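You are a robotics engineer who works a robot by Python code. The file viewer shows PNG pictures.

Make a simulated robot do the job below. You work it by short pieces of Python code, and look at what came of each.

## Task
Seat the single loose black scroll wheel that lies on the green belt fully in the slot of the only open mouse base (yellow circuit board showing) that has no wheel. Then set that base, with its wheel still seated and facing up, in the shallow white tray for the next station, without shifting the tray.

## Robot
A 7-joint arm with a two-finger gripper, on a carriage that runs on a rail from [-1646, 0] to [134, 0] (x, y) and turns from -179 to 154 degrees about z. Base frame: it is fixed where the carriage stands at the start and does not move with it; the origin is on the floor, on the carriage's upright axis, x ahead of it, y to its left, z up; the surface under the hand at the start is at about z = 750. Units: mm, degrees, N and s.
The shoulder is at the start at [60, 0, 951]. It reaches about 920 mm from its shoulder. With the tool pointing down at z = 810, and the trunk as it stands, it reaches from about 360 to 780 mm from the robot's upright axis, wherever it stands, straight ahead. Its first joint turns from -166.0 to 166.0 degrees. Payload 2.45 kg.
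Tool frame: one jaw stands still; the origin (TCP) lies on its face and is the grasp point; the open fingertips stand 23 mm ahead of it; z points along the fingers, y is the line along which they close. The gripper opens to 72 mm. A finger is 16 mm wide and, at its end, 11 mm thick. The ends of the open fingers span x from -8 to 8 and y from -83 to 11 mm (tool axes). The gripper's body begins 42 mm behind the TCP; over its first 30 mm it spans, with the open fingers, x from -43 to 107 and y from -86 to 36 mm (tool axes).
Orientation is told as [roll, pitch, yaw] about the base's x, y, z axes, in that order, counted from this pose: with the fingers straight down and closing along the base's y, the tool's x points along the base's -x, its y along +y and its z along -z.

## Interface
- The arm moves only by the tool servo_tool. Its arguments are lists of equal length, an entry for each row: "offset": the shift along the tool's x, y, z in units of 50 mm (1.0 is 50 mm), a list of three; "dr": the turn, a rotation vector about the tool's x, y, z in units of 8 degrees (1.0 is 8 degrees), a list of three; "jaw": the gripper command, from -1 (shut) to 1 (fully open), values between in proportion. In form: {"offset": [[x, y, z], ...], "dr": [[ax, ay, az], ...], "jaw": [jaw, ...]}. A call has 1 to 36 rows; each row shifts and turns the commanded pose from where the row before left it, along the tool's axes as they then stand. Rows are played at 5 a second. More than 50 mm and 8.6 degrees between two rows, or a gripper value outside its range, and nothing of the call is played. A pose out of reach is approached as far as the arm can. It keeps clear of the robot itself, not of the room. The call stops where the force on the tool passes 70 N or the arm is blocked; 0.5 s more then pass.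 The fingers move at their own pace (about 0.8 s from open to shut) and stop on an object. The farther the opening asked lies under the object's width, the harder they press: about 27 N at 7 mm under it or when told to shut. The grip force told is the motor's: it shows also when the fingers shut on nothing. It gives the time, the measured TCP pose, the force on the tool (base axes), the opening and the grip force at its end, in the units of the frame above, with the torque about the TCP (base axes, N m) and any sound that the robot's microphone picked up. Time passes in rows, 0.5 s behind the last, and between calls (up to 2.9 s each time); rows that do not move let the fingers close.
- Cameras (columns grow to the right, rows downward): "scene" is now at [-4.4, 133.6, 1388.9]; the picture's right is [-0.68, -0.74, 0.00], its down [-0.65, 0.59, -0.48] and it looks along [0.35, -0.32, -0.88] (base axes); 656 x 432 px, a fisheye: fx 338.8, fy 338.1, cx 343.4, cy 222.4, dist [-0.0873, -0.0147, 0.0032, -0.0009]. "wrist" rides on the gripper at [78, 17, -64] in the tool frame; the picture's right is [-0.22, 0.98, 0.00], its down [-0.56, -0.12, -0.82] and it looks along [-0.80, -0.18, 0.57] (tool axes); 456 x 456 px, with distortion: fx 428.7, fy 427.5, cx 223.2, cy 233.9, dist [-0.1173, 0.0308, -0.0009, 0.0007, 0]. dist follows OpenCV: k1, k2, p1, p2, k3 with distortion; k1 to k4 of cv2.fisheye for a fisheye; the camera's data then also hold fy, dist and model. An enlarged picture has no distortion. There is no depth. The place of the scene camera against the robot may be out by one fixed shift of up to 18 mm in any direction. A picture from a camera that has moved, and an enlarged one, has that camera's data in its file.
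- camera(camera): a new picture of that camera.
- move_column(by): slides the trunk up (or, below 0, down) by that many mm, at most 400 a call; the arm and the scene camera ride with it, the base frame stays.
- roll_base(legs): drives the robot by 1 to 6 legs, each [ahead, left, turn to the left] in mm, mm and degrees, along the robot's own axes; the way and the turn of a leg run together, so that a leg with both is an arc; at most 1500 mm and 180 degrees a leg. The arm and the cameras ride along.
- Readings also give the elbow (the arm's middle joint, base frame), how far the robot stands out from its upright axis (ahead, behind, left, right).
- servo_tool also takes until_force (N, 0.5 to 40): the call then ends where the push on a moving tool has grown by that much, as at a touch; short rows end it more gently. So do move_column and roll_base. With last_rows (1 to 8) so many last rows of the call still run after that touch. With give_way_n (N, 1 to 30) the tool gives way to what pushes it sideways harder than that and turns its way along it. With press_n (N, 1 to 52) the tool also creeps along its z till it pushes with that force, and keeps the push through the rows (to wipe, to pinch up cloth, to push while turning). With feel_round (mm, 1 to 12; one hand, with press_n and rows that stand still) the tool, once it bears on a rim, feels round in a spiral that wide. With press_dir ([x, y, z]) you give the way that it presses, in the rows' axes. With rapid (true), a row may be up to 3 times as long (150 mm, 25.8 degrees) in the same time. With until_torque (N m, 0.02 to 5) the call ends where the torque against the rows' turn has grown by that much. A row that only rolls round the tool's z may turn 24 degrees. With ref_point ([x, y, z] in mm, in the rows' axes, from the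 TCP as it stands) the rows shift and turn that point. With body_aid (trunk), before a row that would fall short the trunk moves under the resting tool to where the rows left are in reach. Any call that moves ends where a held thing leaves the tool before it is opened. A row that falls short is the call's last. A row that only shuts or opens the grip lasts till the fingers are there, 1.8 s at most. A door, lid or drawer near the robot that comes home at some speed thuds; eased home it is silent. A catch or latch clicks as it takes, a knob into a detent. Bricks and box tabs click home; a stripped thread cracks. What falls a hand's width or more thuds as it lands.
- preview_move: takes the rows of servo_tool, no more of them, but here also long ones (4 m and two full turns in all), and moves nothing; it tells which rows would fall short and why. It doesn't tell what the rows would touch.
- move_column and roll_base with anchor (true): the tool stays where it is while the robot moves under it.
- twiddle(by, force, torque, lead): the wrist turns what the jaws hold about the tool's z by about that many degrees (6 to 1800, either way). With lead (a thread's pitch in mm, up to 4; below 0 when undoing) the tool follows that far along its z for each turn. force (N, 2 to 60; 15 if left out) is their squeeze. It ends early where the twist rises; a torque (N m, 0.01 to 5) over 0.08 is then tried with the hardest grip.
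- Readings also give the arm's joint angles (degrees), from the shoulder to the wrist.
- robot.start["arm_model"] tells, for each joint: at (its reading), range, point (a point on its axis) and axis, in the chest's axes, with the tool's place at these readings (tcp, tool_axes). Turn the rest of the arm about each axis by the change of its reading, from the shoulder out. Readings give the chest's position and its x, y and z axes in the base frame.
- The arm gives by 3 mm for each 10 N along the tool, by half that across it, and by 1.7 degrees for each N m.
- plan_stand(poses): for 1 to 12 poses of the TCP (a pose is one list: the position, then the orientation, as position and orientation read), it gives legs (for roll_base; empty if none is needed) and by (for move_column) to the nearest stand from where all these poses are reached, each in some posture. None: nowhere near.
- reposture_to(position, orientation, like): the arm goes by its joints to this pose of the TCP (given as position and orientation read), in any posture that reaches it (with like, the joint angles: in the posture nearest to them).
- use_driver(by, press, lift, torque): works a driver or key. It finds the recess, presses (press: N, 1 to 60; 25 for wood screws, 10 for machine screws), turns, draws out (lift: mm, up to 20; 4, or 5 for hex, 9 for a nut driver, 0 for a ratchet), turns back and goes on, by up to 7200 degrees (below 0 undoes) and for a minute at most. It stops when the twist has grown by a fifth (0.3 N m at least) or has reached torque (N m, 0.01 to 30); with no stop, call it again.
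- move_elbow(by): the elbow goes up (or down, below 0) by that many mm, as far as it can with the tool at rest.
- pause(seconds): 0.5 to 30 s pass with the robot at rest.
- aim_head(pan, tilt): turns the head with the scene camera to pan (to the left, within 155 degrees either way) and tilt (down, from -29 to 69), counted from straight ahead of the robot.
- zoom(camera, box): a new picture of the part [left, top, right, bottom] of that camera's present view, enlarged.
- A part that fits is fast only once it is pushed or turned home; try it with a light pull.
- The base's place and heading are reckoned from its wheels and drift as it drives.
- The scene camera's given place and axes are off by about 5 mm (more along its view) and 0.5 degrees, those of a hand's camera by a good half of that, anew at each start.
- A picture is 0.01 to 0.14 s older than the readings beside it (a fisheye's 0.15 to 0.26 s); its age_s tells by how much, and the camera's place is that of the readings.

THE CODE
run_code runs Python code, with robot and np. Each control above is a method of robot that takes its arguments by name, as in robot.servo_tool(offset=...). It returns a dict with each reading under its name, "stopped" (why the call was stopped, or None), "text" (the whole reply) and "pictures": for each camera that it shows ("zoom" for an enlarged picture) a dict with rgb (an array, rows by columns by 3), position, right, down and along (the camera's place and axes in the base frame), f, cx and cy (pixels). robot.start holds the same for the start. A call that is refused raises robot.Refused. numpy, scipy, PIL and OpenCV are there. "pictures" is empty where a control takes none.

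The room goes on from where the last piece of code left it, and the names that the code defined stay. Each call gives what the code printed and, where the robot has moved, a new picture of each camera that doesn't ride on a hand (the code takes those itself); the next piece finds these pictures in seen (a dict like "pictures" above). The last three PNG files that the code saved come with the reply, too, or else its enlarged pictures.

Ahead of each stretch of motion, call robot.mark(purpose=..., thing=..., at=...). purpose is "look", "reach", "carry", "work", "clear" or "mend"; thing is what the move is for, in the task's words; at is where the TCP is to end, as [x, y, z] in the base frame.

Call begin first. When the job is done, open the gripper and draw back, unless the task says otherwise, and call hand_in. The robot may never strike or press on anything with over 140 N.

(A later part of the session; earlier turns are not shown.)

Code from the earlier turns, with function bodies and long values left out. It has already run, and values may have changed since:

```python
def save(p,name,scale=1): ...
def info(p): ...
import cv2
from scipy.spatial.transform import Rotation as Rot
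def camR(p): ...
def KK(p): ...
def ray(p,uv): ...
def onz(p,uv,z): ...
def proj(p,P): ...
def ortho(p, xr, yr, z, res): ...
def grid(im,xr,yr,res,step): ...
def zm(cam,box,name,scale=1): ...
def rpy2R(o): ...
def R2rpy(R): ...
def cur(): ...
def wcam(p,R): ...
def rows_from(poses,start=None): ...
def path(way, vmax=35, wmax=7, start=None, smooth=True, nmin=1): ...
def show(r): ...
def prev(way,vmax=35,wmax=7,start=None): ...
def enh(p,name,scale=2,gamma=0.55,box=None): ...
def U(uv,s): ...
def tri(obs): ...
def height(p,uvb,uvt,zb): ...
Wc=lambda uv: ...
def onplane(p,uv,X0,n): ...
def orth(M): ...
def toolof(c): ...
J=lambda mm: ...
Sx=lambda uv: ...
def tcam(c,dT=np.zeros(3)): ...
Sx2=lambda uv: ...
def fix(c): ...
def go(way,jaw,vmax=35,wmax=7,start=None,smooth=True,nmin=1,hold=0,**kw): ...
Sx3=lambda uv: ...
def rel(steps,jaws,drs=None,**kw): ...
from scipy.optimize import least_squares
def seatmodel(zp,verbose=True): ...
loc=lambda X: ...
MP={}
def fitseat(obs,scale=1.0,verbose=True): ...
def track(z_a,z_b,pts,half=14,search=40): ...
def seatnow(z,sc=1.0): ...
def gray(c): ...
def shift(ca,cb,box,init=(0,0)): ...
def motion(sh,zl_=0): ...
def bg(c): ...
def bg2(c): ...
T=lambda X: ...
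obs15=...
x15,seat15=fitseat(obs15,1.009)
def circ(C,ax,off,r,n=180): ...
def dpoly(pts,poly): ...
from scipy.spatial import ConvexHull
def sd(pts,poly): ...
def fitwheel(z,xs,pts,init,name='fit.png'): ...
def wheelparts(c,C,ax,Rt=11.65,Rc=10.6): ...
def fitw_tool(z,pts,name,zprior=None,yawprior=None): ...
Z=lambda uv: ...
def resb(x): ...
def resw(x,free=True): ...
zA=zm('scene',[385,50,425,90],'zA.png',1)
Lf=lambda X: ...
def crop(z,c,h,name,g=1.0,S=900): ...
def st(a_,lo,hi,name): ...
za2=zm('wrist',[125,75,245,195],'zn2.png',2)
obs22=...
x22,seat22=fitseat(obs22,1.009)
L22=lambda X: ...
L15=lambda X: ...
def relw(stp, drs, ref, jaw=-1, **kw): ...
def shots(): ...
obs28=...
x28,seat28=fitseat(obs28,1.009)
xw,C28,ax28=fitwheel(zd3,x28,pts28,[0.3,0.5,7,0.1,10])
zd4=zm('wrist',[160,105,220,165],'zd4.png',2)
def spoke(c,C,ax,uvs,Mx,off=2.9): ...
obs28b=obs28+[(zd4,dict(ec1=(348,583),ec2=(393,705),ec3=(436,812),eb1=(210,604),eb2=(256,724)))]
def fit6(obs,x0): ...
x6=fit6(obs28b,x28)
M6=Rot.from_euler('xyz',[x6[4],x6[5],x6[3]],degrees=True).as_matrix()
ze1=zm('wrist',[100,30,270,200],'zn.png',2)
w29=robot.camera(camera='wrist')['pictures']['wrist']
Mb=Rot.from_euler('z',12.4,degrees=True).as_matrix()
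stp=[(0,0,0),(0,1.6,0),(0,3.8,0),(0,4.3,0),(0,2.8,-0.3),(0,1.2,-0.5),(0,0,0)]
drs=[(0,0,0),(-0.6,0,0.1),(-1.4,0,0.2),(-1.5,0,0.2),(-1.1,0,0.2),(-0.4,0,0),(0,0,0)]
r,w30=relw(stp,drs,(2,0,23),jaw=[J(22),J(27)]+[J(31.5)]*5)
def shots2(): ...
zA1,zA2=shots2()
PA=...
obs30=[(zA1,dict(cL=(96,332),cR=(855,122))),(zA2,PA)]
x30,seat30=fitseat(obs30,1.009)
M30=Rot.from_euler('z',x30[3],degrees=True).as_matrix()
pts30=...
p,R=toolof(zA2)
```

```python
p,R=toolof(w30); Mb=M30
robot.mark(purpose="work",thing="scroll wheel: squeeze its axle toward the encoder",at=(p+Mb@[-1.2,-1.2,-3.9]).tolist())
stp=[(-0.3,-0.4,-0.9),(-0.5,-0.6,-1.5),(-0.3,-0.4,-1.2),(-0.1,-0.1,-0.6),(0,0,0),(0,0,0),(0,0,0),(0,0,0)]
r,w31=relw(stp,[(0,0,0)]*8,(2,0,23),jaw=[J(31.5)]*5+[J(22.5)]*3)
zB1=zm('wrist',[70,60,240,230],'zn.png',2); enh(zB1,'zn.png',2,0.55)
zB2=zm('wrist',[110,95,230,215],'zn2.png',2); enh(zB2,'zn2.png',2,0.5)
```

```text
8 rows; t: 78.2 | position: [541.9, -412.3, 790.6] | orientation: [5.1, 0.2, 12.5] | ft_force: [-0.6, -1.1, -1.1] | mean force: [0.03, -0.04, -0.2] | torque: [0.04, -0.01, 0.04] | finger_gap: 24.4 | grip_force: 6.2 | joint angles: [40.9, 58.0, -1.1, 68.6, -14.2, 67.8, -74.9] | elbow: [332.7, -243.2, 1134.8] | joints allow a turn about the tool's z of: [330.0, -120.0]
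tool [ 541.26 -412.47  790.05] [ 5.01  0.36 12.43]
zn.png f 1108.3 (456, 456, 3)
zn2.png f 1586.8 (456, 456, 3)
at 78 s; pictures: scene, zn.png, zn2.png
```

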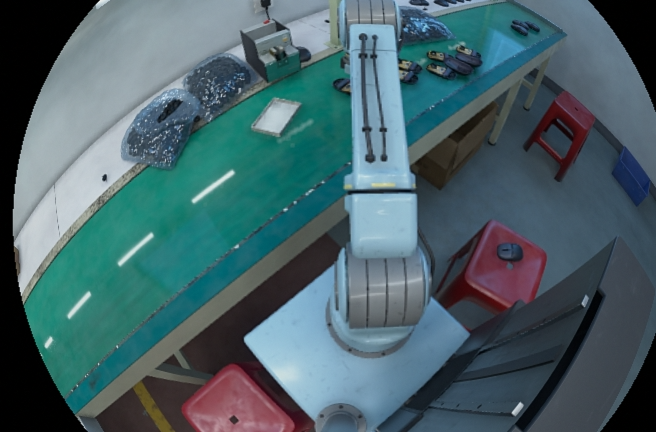

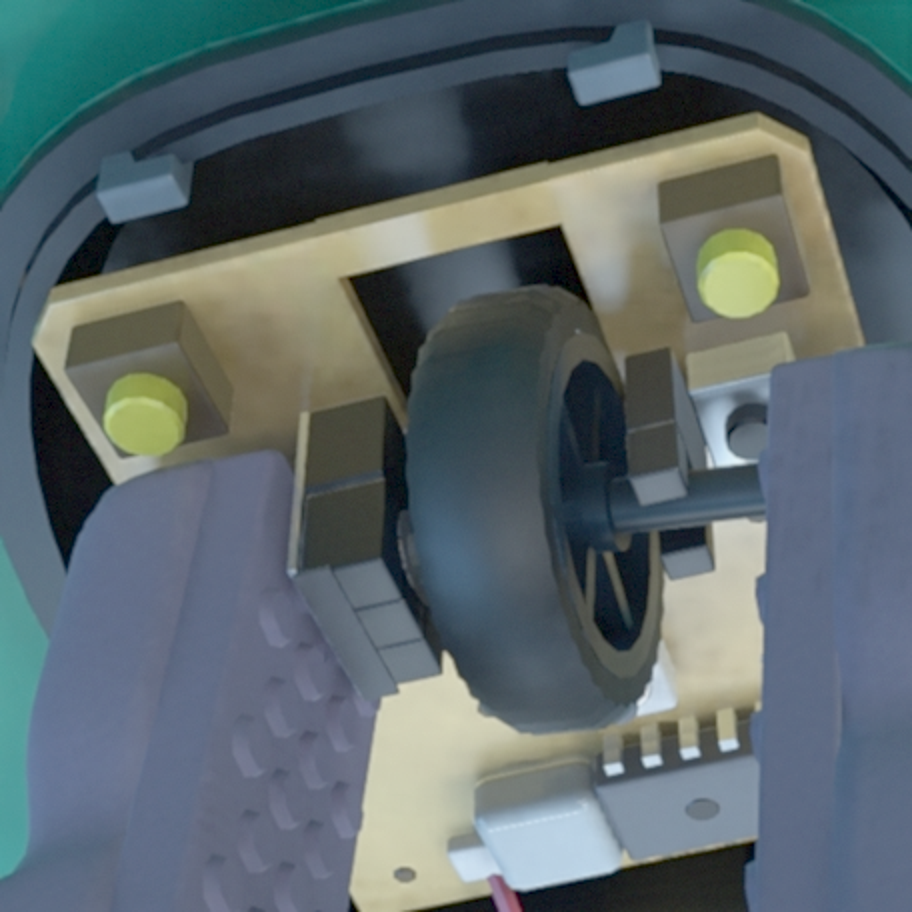

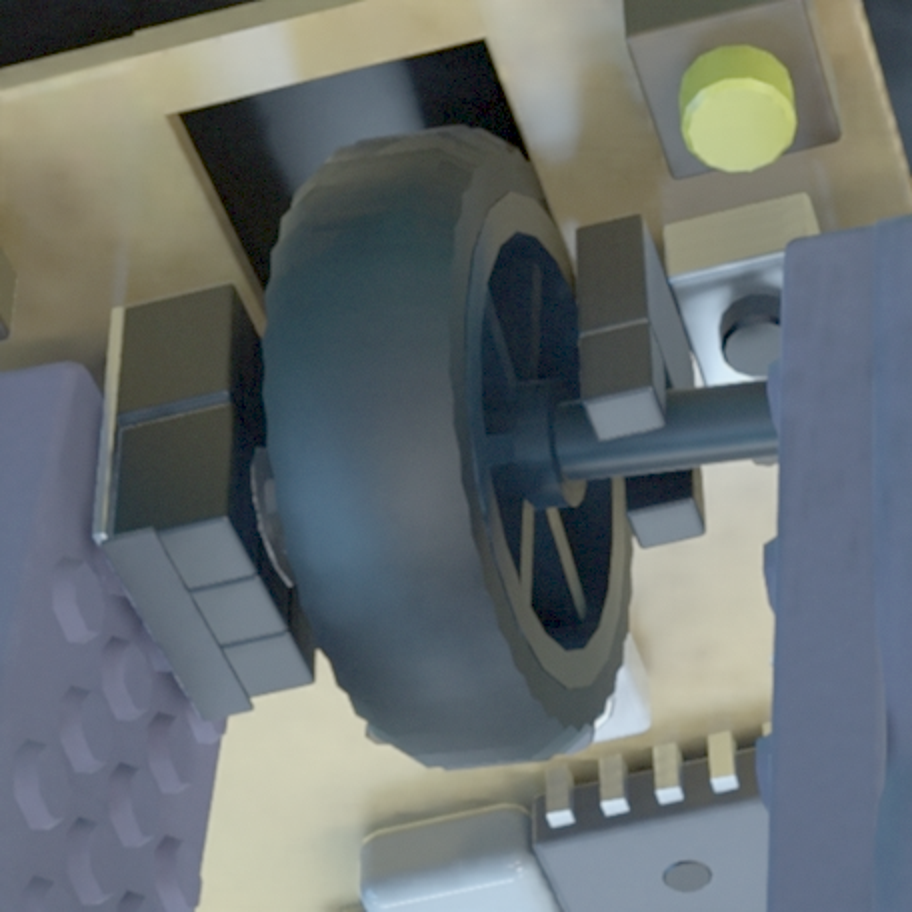

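```python
p,R=toolof(w31)
robot.mark(purpose="work",thing="scroll wheel: lever its stub up into the encoder's hole",at=(p+Mb@[0,0.9,-1.3]).tolist())
stp=[(0,0,-1.0),(0,0,-1.4),(0,0,-1.2),(0,0,-0.6),(0,0,-0.3),(0,0,0),(0,0,0),(0,0,0)]
drs=[(0,0,0),(0.3,0,0),(0.6,0,0),(0.7,0,0),(0.6,0,0),(0.3,0,0),(0,0,0),(0,0,0)]
r,w32=relw(stp,drs,(2,-25,22),jaw=J(22.5),until_force=16)
zC1=zm('wrist',[70,60,240,230],'zn.png',2); enh(zC1,'zn.png',2,0.55)
zC2=zm('wrist',[110,95,230,215],'zn2.png',2); enh(zC2,'zn2.png',2,0.5)
```

```text
8 rows; t: 80.0 | position: [542.3, -409.9, 787.6] | orientation: [2.7, -0.2, 12.2] | ft_force: [-1.1, 0.6, 5.9] | mean force: [-0.44, -0.2, 6.12] | torque: [-0.09, -0.02, -0.03] | finger_gap: 24.4 | grip_force: 7.1 | joint angles: [40.2, 57.1, -1.6, 71.1, -13.3, 63.3, -72.7] | elbow: [336.9, -234.5, 1138.8] | joints allow a turn about the tool's z of: [330.0, -120.0]
tool [ 541.58 -410.77  786.55] [ 2.63 -0.2  12.21]
zn.png f 1108.3 (456, 456, 3)
zn2.png f 1586.8 (456, 456, 3)
at 80 s; pictures: scene, zn.png, zn2.png
```

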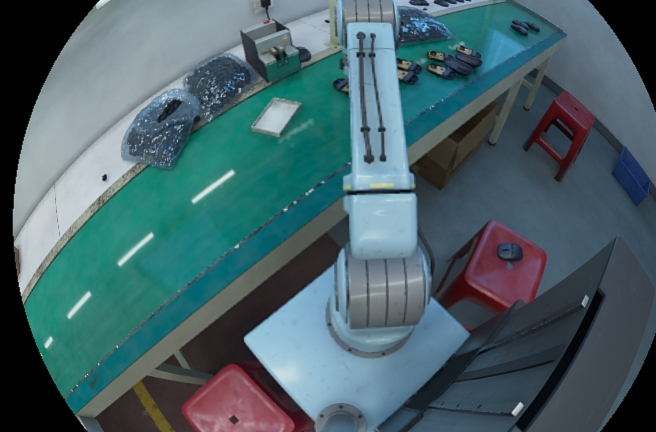

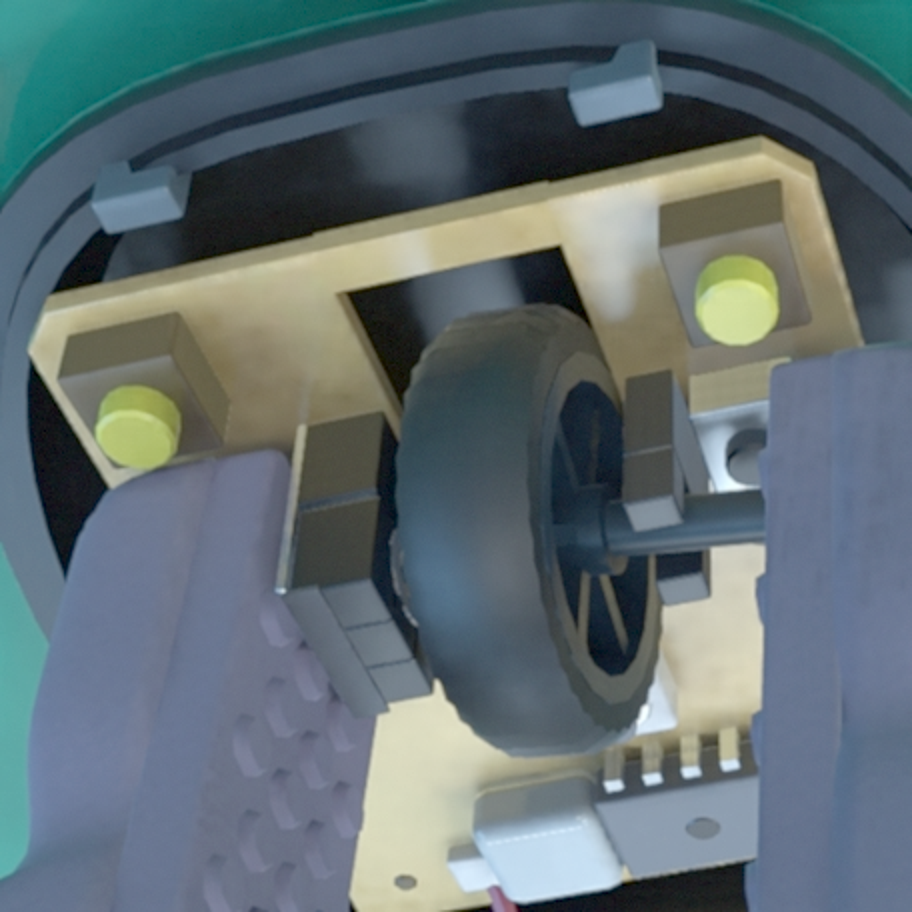

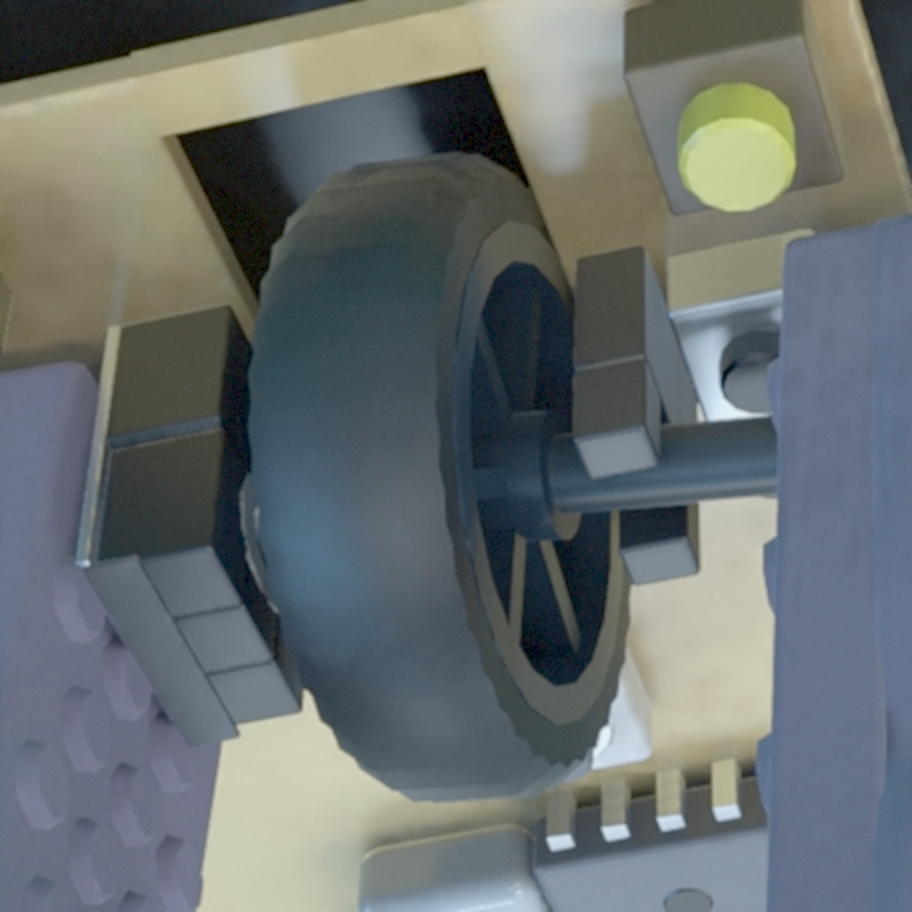

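```python
from scipy.ndimage import map_coordinates, gaussian_filter
Z9=lambda uv:U(uv,9)+[190,215]
def decor(z,init,name):
    G=gaussian_filter((z['rgb'].astype(float)/255).mean(2),0.4)
    mp=np.array([(-12.4,-5.93,0),(12.4,-5.93,0),(12.4,5.93,0),(5.25,-11.2,0),(-4.7,-11.2,12.05),(5.25,-11.2,12.05)])
    def Mz(x): return Rot.from_euler('z',x[2],degrees=True).as_matrix()
    W_=lambda x,P:np.r_[x[:2],760.5]+np.array(P,float)@Mz(x).T
    q=onz(z,init[:2],760.5); d=q[1]-q[0]
    x=least_squares(lambda x:(proj(z,W_(x,mp))-init).ravel(),np.r_[q.mean(0)[:2],np.degrees(np.arctan2(d[1],d[0]))]).x
    def snap(pts,nrm,rng=1.8):
        s=np.linspace(-rng,rng,37); out=[]
        for a_,n_ in zip(pts,nrm):
            v=map_coordinates(G,[a_[1]+s*n_[1],a_[0]+s*n_[0]],order=3); g=np.abs(np.gradient(v)); out.append(a_+n_*s[g.argmax()])
        return np.array(out)
    segs=[((-4.7,-11.2,7),(-4.7,-11.2,11)),((5.25,-11.2,5),(5.25,-11.2,11)),((-11.5,-5.93,0),(-8.5,-5.93,0)),((7,-5.93,0),(11.5,-5.93,0)),((-4,-9.1,12.1),(4.5,-9.1,12.1))]
    for it in range(3):
        E=[]
        for a_,b_ in segs:
            P=np.linspace(a_,b_,8); uv=proj(z,W_(x,P)); t=uv[-1]-uv[0]; n_=np.array([-t[1],t[0]])/np.linalg.norm(t); E.append((P,snap(uv,[n_]*8),n_))
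        x0=x.copy(); x=least_squares(lambda x:np.r_[np.concatenate([(proj(z,W_(x,P))-e)@n_ for P,e,n_ in E]),(x[2]-x0[2])],x).x
    for zc in (6.5,7.5):
        y=np.array([0.3,0 if zc<7 else -1.4])
        def outline(y):
            P=wheelparts(z,W_(x,[y[0],y[1],zc]),Mz(x)[:,1])['tyre']; return P
        for it in range(3):
            P=outline(y); h=P[ConvexHull(P).vertices]; c_=h.mean(0); h=h[h[:,1]<c_[1]+6][::4]; n_=(h-c_)/np.linalg.norm(h-c_,axis=1,keepdims=True); e=snap(h,n_)
            s=least_squares(lambda w:sd(e,outline(w[:2]))-w[2],np.r_[y,0.01],loss='soft_l1',f_scale=0.3,diff_step=1e-3); y=s.x[:2]
        print(name,'z',zc,'u,v',s.x,'ray',((W_(x,[0,0,0])-z['position'])@Mz(x)).round())
decor(zA,Z9([(458,506),(962,652),(1043,525),(780,675),(603,360),(810,412)]),'upper')
decor(zA,Z9([(55,1338),(560,1512),(668,1382),(372,1525),(197,1205),(405,1270)]),'lower')
```

```text
upper z 6.5 u,v [-0.19  0.04 -0.39] ray [-264.  940. -628.]
upper z 7.5 u,v [ 0.25 -1.53 -0.4 ] ray [-264.  940. -628.]
lower z 6.5 u,v [-0.35  0.13 -0.48] ray [-317.  856. -628.]
lower z 7.5 u,v [ 0.16 -1.23 -0.55] ray [-317.  856. -628.]
at 80 s; pictures: none, as the robot has not moved
```

```python
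PC=dict(sL=(161,137),sR=(486,67),f0i=(577,260),f0o=(643,245),e0=(230,307),e0o=(108,327),ffi=(573,369),ffo=(645,356),fti=(572,438),fto=(645,426),ef=(218,416),et=(76,561),eti=(210,546),ec1=(242,606),ec2=(274,660),ec3=(301,711),eb1=(175,619),eb2=(206,673))
obs32=[(zC1,dict(cL=(26,349),cR=(815,164),hole3=(405,882))),(zC2,PC)]
obs32[0][1].pop('hole3')
x32,seat32=fitseat(obs32,1.009); M32=Rot.from_euler('z',x32[3],degrees=True).as_matrix()
pts32=dict(tyre=[(352,166),(462,151),(290,216),(257,310),(248,420),(256,540),(288,650),(335,735),(415,800),(510,797),(585,765),(622,660),(520,180),(553,240)],
 rin=[(522,261),(492,290),(474,370),(470,450),(482,550),(515,645),(560,685),(592,660),(608,580),(555,290)],rout=[(515,221),(480,250),(457,350),(458,490),(485,620),(525,700),(565,722),(603,685)],
 axle=[(665,425),(720,421),(770,417),(560,513),(660,505),(770,494)])
xw,C32,ax32=fitwheel(zC2,x32,pts32,[0.3,1,6,0.1,8])
def pads(z,xs,gap):
    p,R=toolof(z); Mx=Rot.from_euler('z',xs[3],degrees=True).as_matrix()
    for q in [(7.5,0.6,23.4),(-7.5,0.6,23.4),(0,-gap-0.4,23.4)]: print(q,(p+R@q-xs[:3])@Mx)
pads(zC2,x32,24.4)
```

```text
scale 1.009 pose [ 542.94 -423.75  759.17   12.2 ] seat in tool [  1.19 -13.85  19.34] rms px 1.05
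wheel in base [ 0.9   0.56  5.89 -0.04  8.19] rms 1.57 stub tip [ 0.91 -6.97  4.82] axle tip [ 0.89 14.15  7.83] at fork [0.9  7.73 6.91]
wheel in tool [  0.6  -13.39  20.89] [-0.   1.  -0.1]
(7.5, 0.6, 23.4) [-6.   14.64  4.01]
(-7.5, 0.6, 23.4) [ 9.   14.65  4.06]
(0, -24.799999999999997, 23.4) [  1.51 -10.73   2.87]
at 80 s; pictures: fit.png
```

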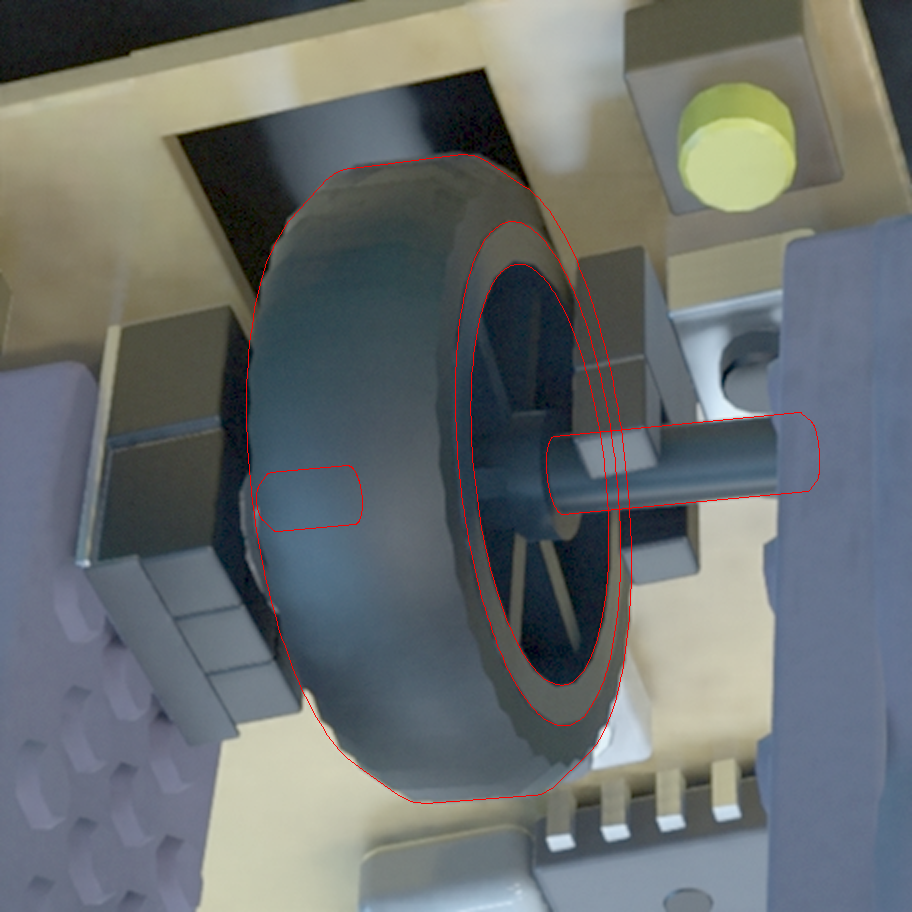

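```python
p,R=toolof(w32); Mb=M32
robot.mark(purpose="mend",thing="scroll wheel: set the pad's edge on the shoulder of the axle's end",at=(p+Mb@[0,0.5,5.8]).tolist())
stp=[(0,0,1.2),(0,0,1.6),(0,0.3,0.6),(0,0.4,1.2),(0,0.2,2.0),(0,0,1.8),(0,0,0.7),(0,0,0),(0,0,0)]
r,w33=relw(stp,[(0,0,0)]*9,(2,0,23),jaw=[J(22.5)]*2+[J(28)]*7)
def shots3():
    a_=zm('wrist',[70,60,240,230],'zn.png',2); enh(a_,'zn.png',2,0.55)
    b_=zm('wrist',[110,85,230,205],'zn2.png',2); enh(b_,'zn2.png',2,0.5)
    return a_,b_
def autoseat(z,xs,zref,xref,names=('sL','sR','f0o','e0','e0o','et','ec3','fto','ffo')):
    # track model points from a reference picture, warped by the pose guess
    for it in range(2):
        Mx=Rot.from_euler('z',xs[3],degrees=True).as_matrix(); Mr=Rot.from_euler('z',xref[3],degrees=True).as_matrix()
        g=lambda q:cv2.resize(cv2.cvtColor((255*(q['rgb']/255.)**0.55).astype(np.uint8),cv2.COLOR_RGB2GRAY),None,fx=2,fy=2,interpolation=cv2.INTER_CUBIC)
        ga=cv2.copyMakeBorder(g(zref),200,200,200,200,cv2.BORDER_REPLICATE); gb=cv2.copyMakeBorder(g(z),200,200,200,200,cv2.BORDER_REPLICATE); d={}; sh=[]
        for n in names:
            ua=(proj(fix(zref),xref[:3]+Mr@MP[n]*1.009)[0]+0.5)*2-0.5; ub=(proj(fix(z),xs[:3]+Mx@MP[n]*1.009)[0]+0.5)*2-0.5
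            if min(ub)<5 or max(ub)>905: continue
            a0=np.round(ua).astype(int)+200; b0=np.round(ub).astype(int)+200; h=22; s=70 if it==0 else 10
            m=cv2.matchTemplate(gb[b0[1]-h-s:b0[1]+h+s+1,b0[0]-h-s:b0[0]+h+s+1],ga[a0[1]-h:a0[1]+h+1,a0[0]-h:a0[0]+h+1],cv2.TM_CCOEFF_NORMED)
            _,mx,_,l=cv2.minMaxLoc(m); d[n]=b0-200+np.array(l)-s+(ua-(a0-200)); sh.append(d[n]-ub)
        med=np.median(sh,0); d={n:v for (n,v),s_ in zip(d.items(),sh) if np.linalg.norm(s_-med)<(16 if it==0 else 6)}
        xs,seat=fitseat([(z,d)],1.009,verbose=it==1)
    print(len(d),'points'); return xs
zD1,zD2=shots3()
x33=autoseat(zD2,x32+[0,0,0.6,0],zC2,x32); pads(zD2,x33,r['finger_gap'])
```

```text
9 rows; t: 81.9 | position: [541.0, -410.1, 794.1] | orientation: [2.7, -0.2, 12.2] | ft_force: [-0.4, -0.5, -0.3] | mean force: [-0.01, -0.54, -0.57] | torque: [0.01, 0.01, -0.02] | finger_gap: 27.7 | grip_force: 0.0 | joint angles: [40.2, 56.5, -1.5, 71.3, -13.5, 63.8, -72.8] | elbow: [332.5, -235.9, 1142.0] | joints allow a turn about the tool's z of: [330.0, -120.0]
tool [ 540.76 -409.6   793.4 ] [ 2.69 -0.1  12.24]
zn.png f 1108.3 (456, 456, 3)
zn2.png f 1581.1 (456, 456, 3)
scale 1.009 pose [ 542.32 -423.78  760.29   12.27] seat in tool [  1.22 -15.36  25.  ] rms px 0.43
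8 points
(7.5, 0.6, 23.4) [-5.97 15.89  9.75]
(-7.5, 0.6, 23.4) [ 9.03 15.89  9.78]
(0, -28.099999999999998, 23.4) [  1.52 -12.78   8.42]
at 82 s; pictures: scene, zn.png, zn2.png
```

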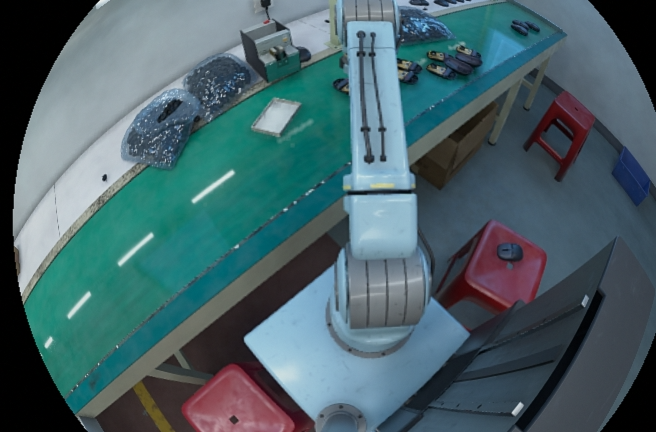

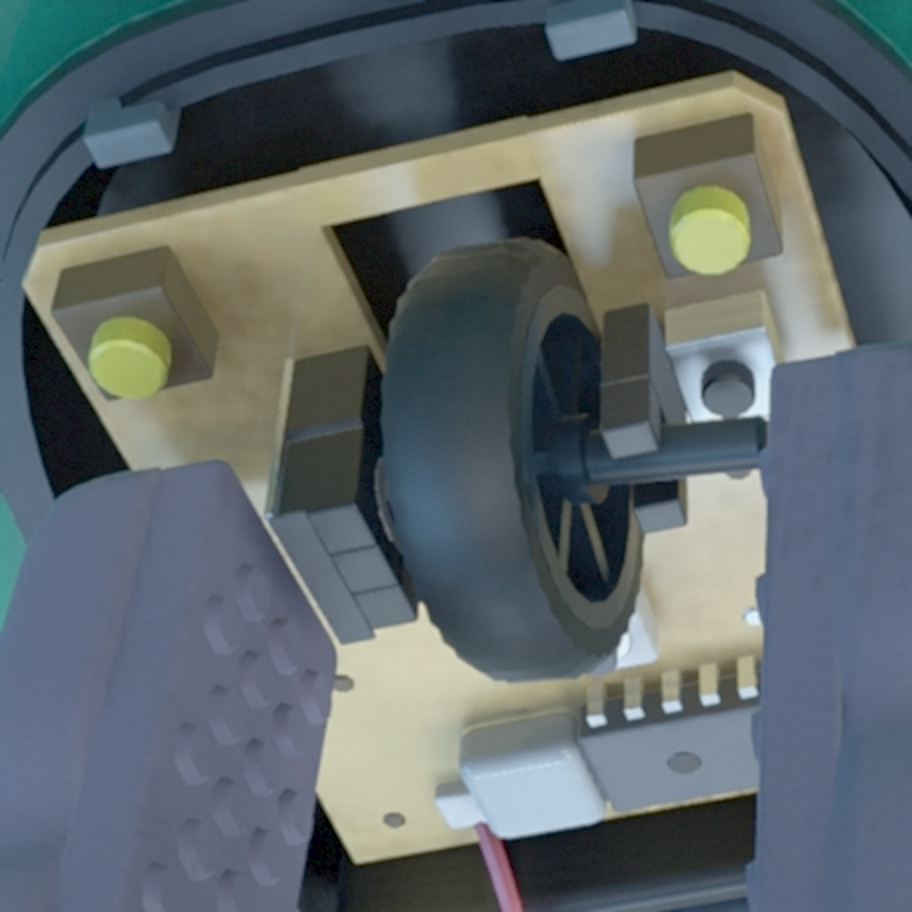

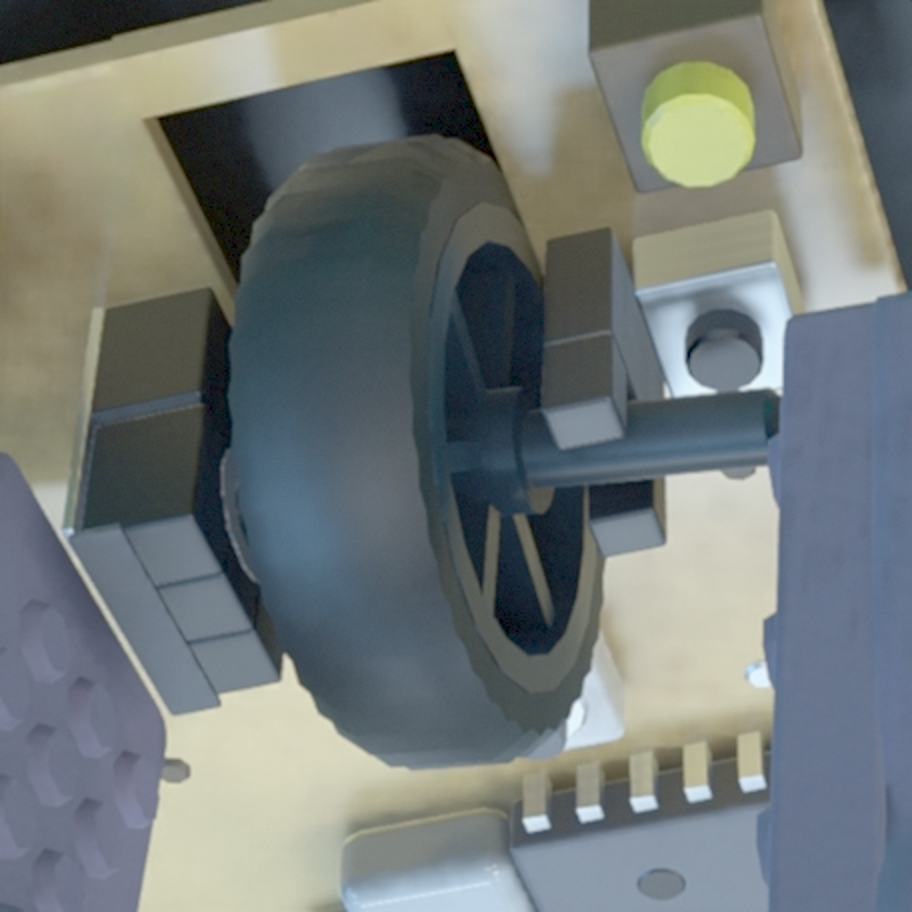

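```python
import inspect
z1,z2=shots3()
print(x33)
```

```text
zn.png f 1108.3 (456, 456, 3)
zn2.png f 1581.1 (456, 456, 3)
[ 542.32 -423.78  760.29   12.27]
at 82 s; pictures: zn.png, zn2.png
```

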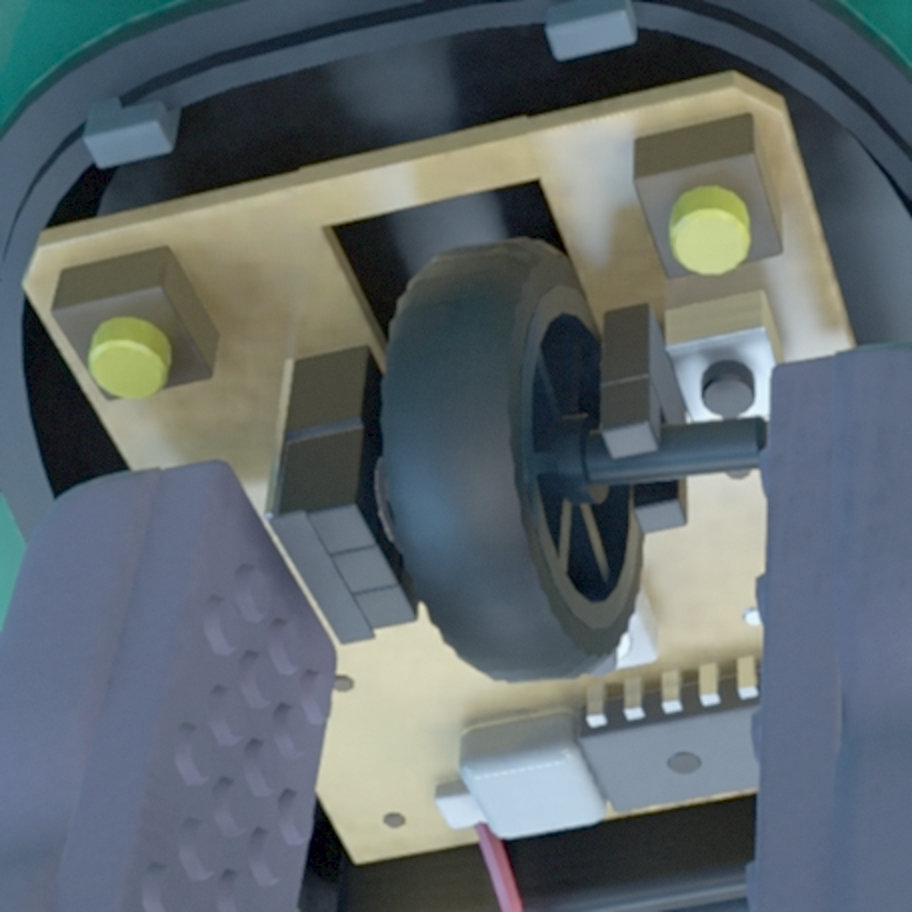

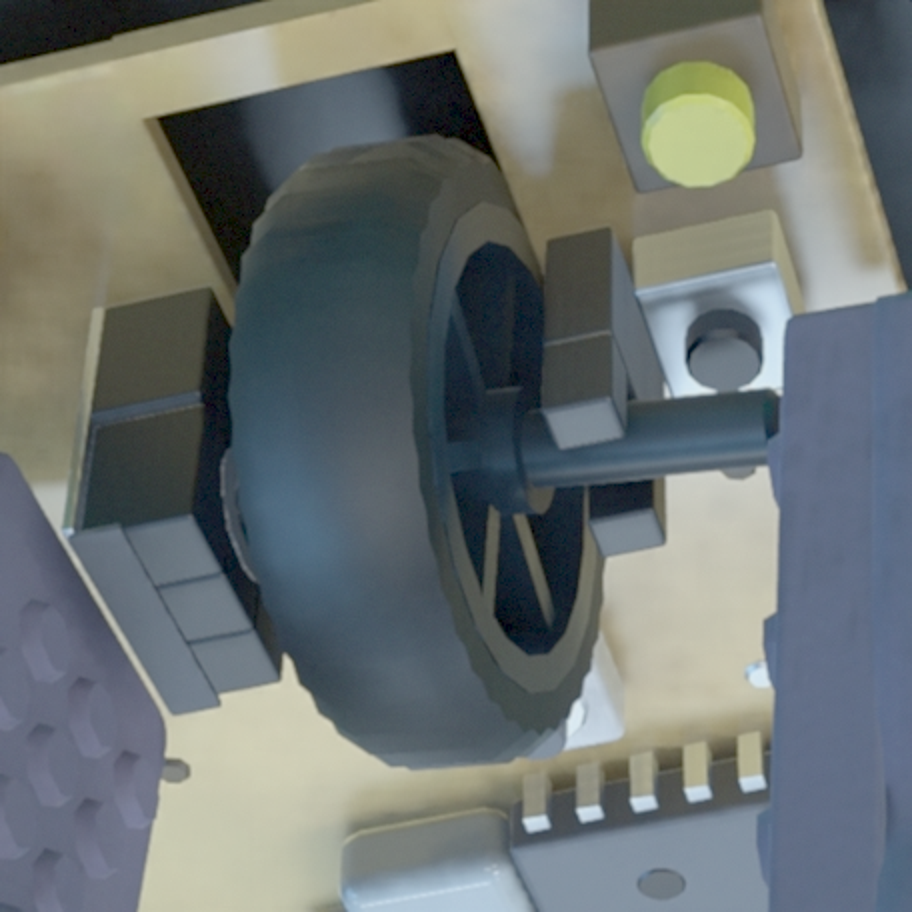

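```python
Mb=Rot.from_euler('z',x33[3],degrees=True).as_matrix()
robot.mark(purpose="work",thing="scroll wheel: level its axle and press it home into the encoder",at=[540.8,-409.6,791.5])
r,c=rel([[0,0,0]]*3,J(24.1))
zE1,zE2=shots3()
x34=autoseat(zE2,x33+np.r_[Mb@[0,2,0],0],zD2,x33); print(x34); pads(zE2,x34,r['opening'] if 'opening' in r else 23.8)
print([k for k in r.keys()])
```

```text
3 rows; t: 82.7 | position: [540.9, -410.1, 794.1] | orientation: [2.7, -0.2, 12.2] | ft_force: [-0.3, 0.3, -0.1] | mean force: [0.4, 0.07, -0.21] | torque: [-0.01, -0.02, -0.02] | finger_gap: 24.5 | grip_force: 0.4 | joint angles: [40.2, 56.5, -1.6, 71.3, -13.5, 63.8, -72.8] | elbow: [332.5, -235.9, 1142.0] | joints allow a turn about the tool's z of: [330.0, -120.0]
tool [ 540.76 -409.71  793.5 ] [ 2.68 -0.1  12.23]
zn.png f 1108.3 (456, 456, 3)
zn2.png f 1581.1 (456, 456, 3)
scale 1.009 pose [ 542.15 -422.56  760.28   11.43] seat in tool [  1.1  -14.03  25.18] rms px 0.31
8 points
[ 542.15 -422.56  760.28   11.43]
(7.5, 0.6, 23.4) [-6.31 14.46  9.87]
(-7.5, 0.6, 23.4) [ 8.69 14.67  9.89]
(0, -24.2, 23.4) [  1.54 -10.21   8.72]
['stopped', 'text', 't', 'position', 'orientation', 'ft_force', 'mean force', 'torque', 'finger_gap', 'grip_force', 'joint angles', 'elbow', "joints allow a turn about the tool's z of", 'trunk travel left (down, up)', 'robot x, y, heading', 'stands out', 'chest position', 'chest axes', 'head pan, tilt', 'pictures']
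at 83 s; pictures: scene, zn.png, zn2.png
```

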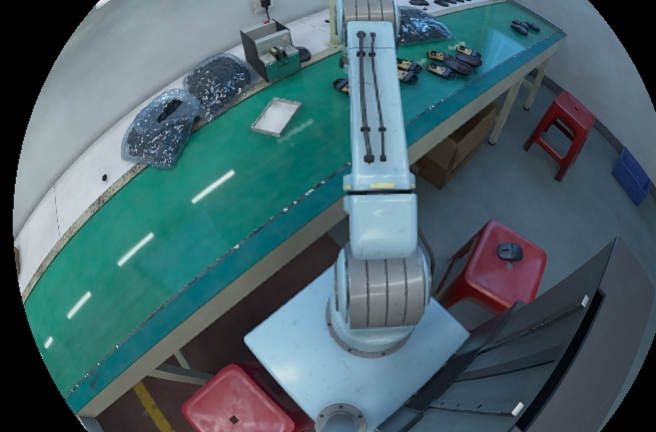

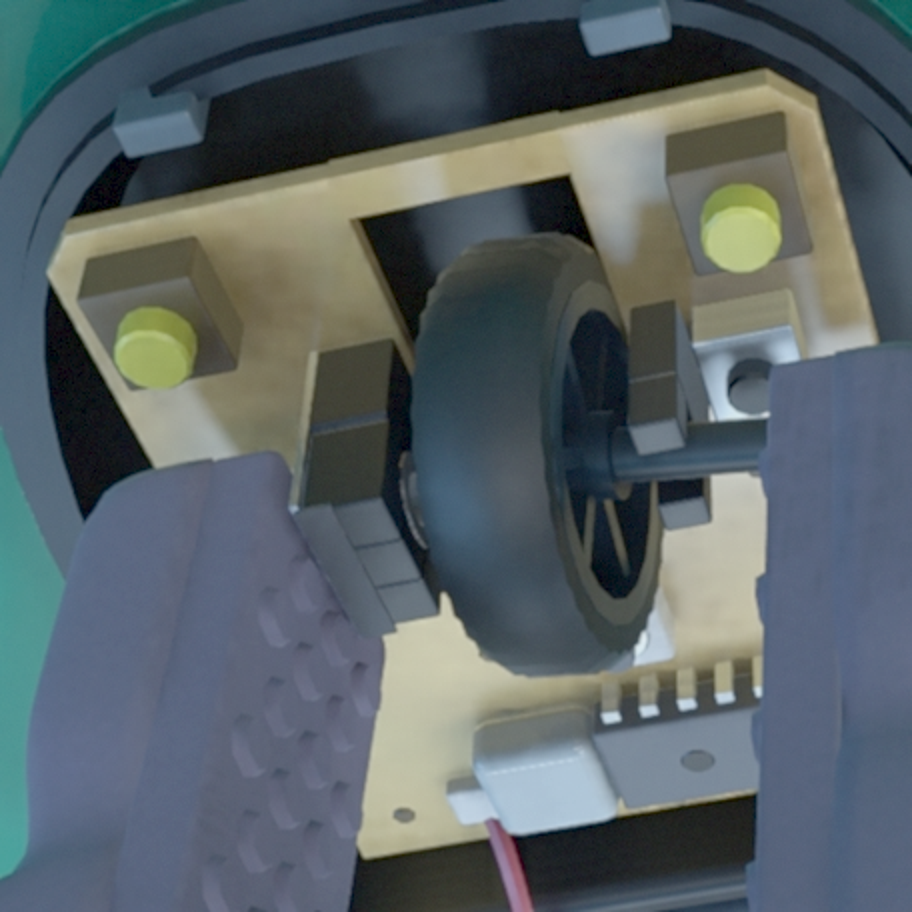

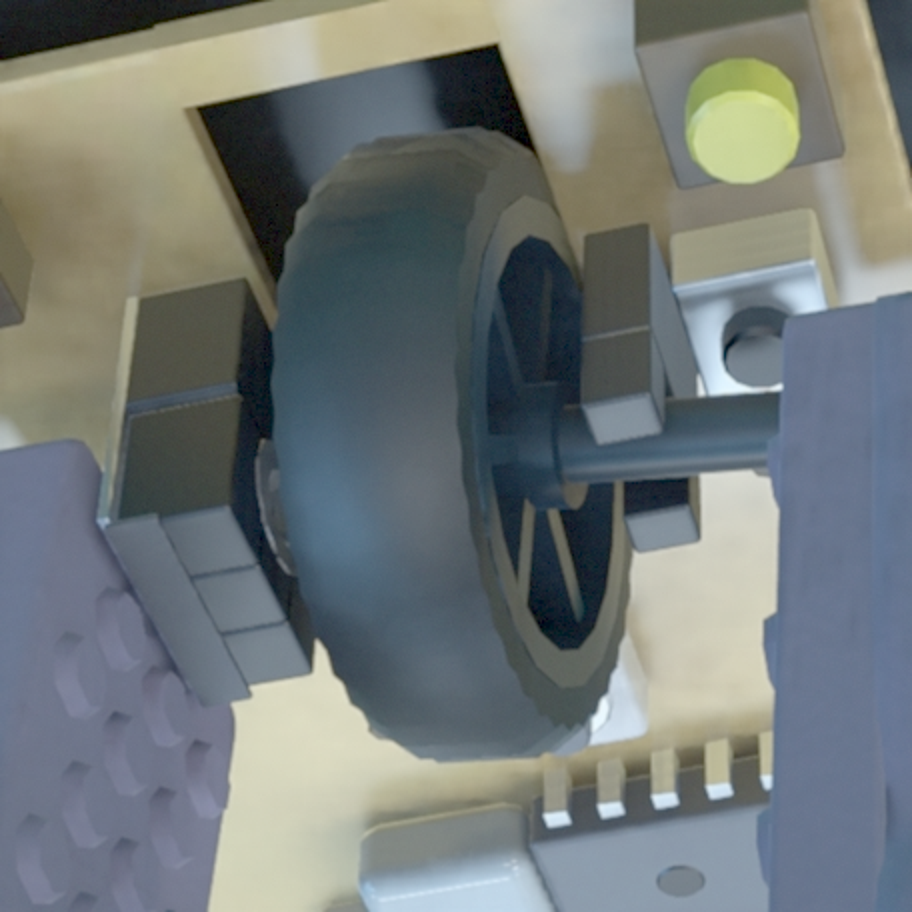

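```python
Mb=Rot.from_euler('z',x34[3],degrees=True).as_matrix()
r,c=relw([[0,-0.5,0],[0,-0.5,0]],[[0,0,0]]*2,[0,0,23.4],jaw=J(24.1))
zF1,zF2=shots3()
x35=autoseat(zF2,x34,zD2,x33); print(x35); pads(zF2,x35,r['finger_gap']+0.7)
```

```text
2 rows; t: 83.3 | position: [541.8, -410.2, 793.1] | orientation: [2.7, -0.2, 12.2] | ft_force: [0.9, -0.5, 0.6] | torque: [0.01, 0.0, -0.01] | finger_gap: 24.5 | grip_force: 0.1 | joint angles: [40.2, 56.6, -1.6, 71.0, -13.6, 64.1, -72.9] | elbow: [331.6, -232.1, 1141.7] | joints allow a turn about the tool's z of: [330.0, -120.0]
tool [ 541.41 -410.4   794.05] [ 2.77 -0.08 12.1 ]
zn.png f 1108.3 (456, 456, 3)
zn2.png f 1581.1 (456, 456, 3)
scale 1.009 pose [ 542.   -422.59  760.42   11.28] seat in tool [  1.71 -13.28  25.6 ] rms px 0.37
8 points
[ 542.   -422.59  760.42   11.28]
(7.5, 0.6, 23.4) [-5.69 13.69 10.27]
(-7.5, 0.6, 23.4) [ 9.31 13.91 10.29]
(0, -25.599999999999998, 23.4) [  2.19 -12.37   9.02]
at 83 s; pictures: scene, zn.png, zn2.png
```

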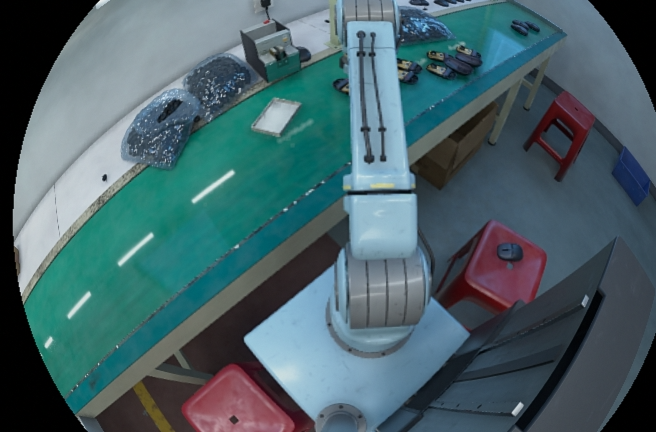

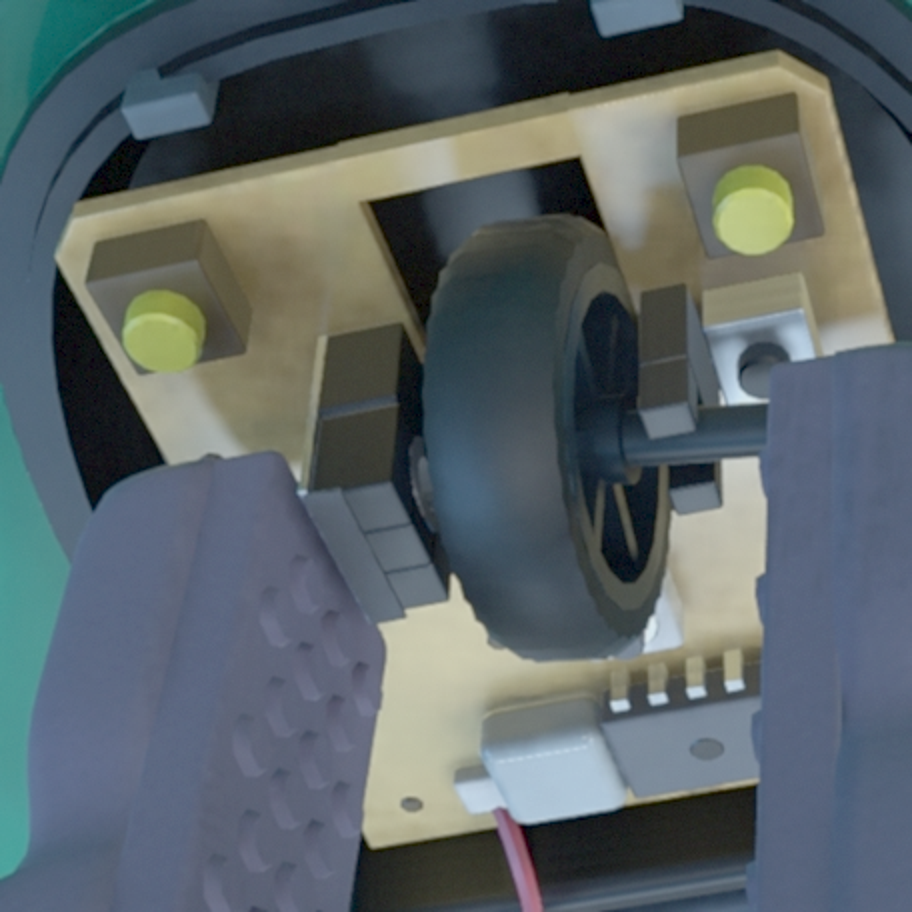

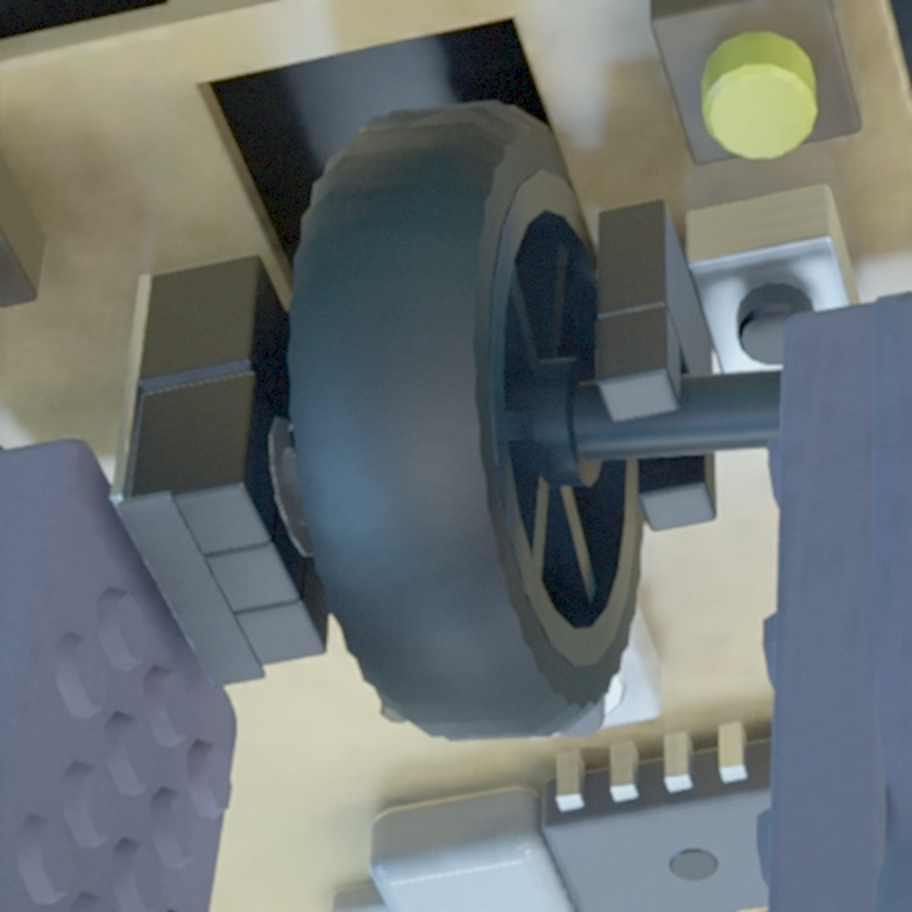

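```python
r,c=relw([[0,-0.1,-0.4]]*4,[[0,0,0]]*4,[0,0,23.4],jaw=J(24.1))
zG1,zG2=shots3()
x36=autoseat(zG2,x35,zD2,x33); print(x36); pads(zG2,x36,r['finger_gap']+0.7)
```

```text
4 rows; t: 84.2 | position: [540.8, -411.8, 792.3] | orientation: [2.9, -0.2, 12.2] | ft_force: [0.3, -0.1, 0.8] | torque: [0.0, -0.02, -0.02] | finger_gap: 24.5 | grip_force: 0.0 | joint angles: [40.3, 56.7, -1.5, 71.0, -13.6, 64.0, -72.9] | elbow: [333.8, -234.2, 1142.2] | joints allow a turn about the tool's z of: [330.0, -120.0]
tool [ 540.78 -411.    791.61] [ 2.79 -0.06 12.16]
zn.png f 1108.3 (456, 456, 3)
zn2.png f 1581.1 (456, 456, 3)
scale 1.009 pose [ 542.11 -422.54  759.38   11.38] seat in tool [  0.85 -12.74  24.23] rms px 0.33
8 points
[ 542.11 -422.54  759.38   11.38]
(7.5, 0.6, 23.4) [-6.53 13.21  8.89]
(-7.5, 0.6, 23.4) [ 8.47 13.41  8.9 ]
(0, -25.599999999999998, 23.4) [  1.33 -12.85   7.62]
at 84 s; pictures: scene, zn.png, zn2.png
```

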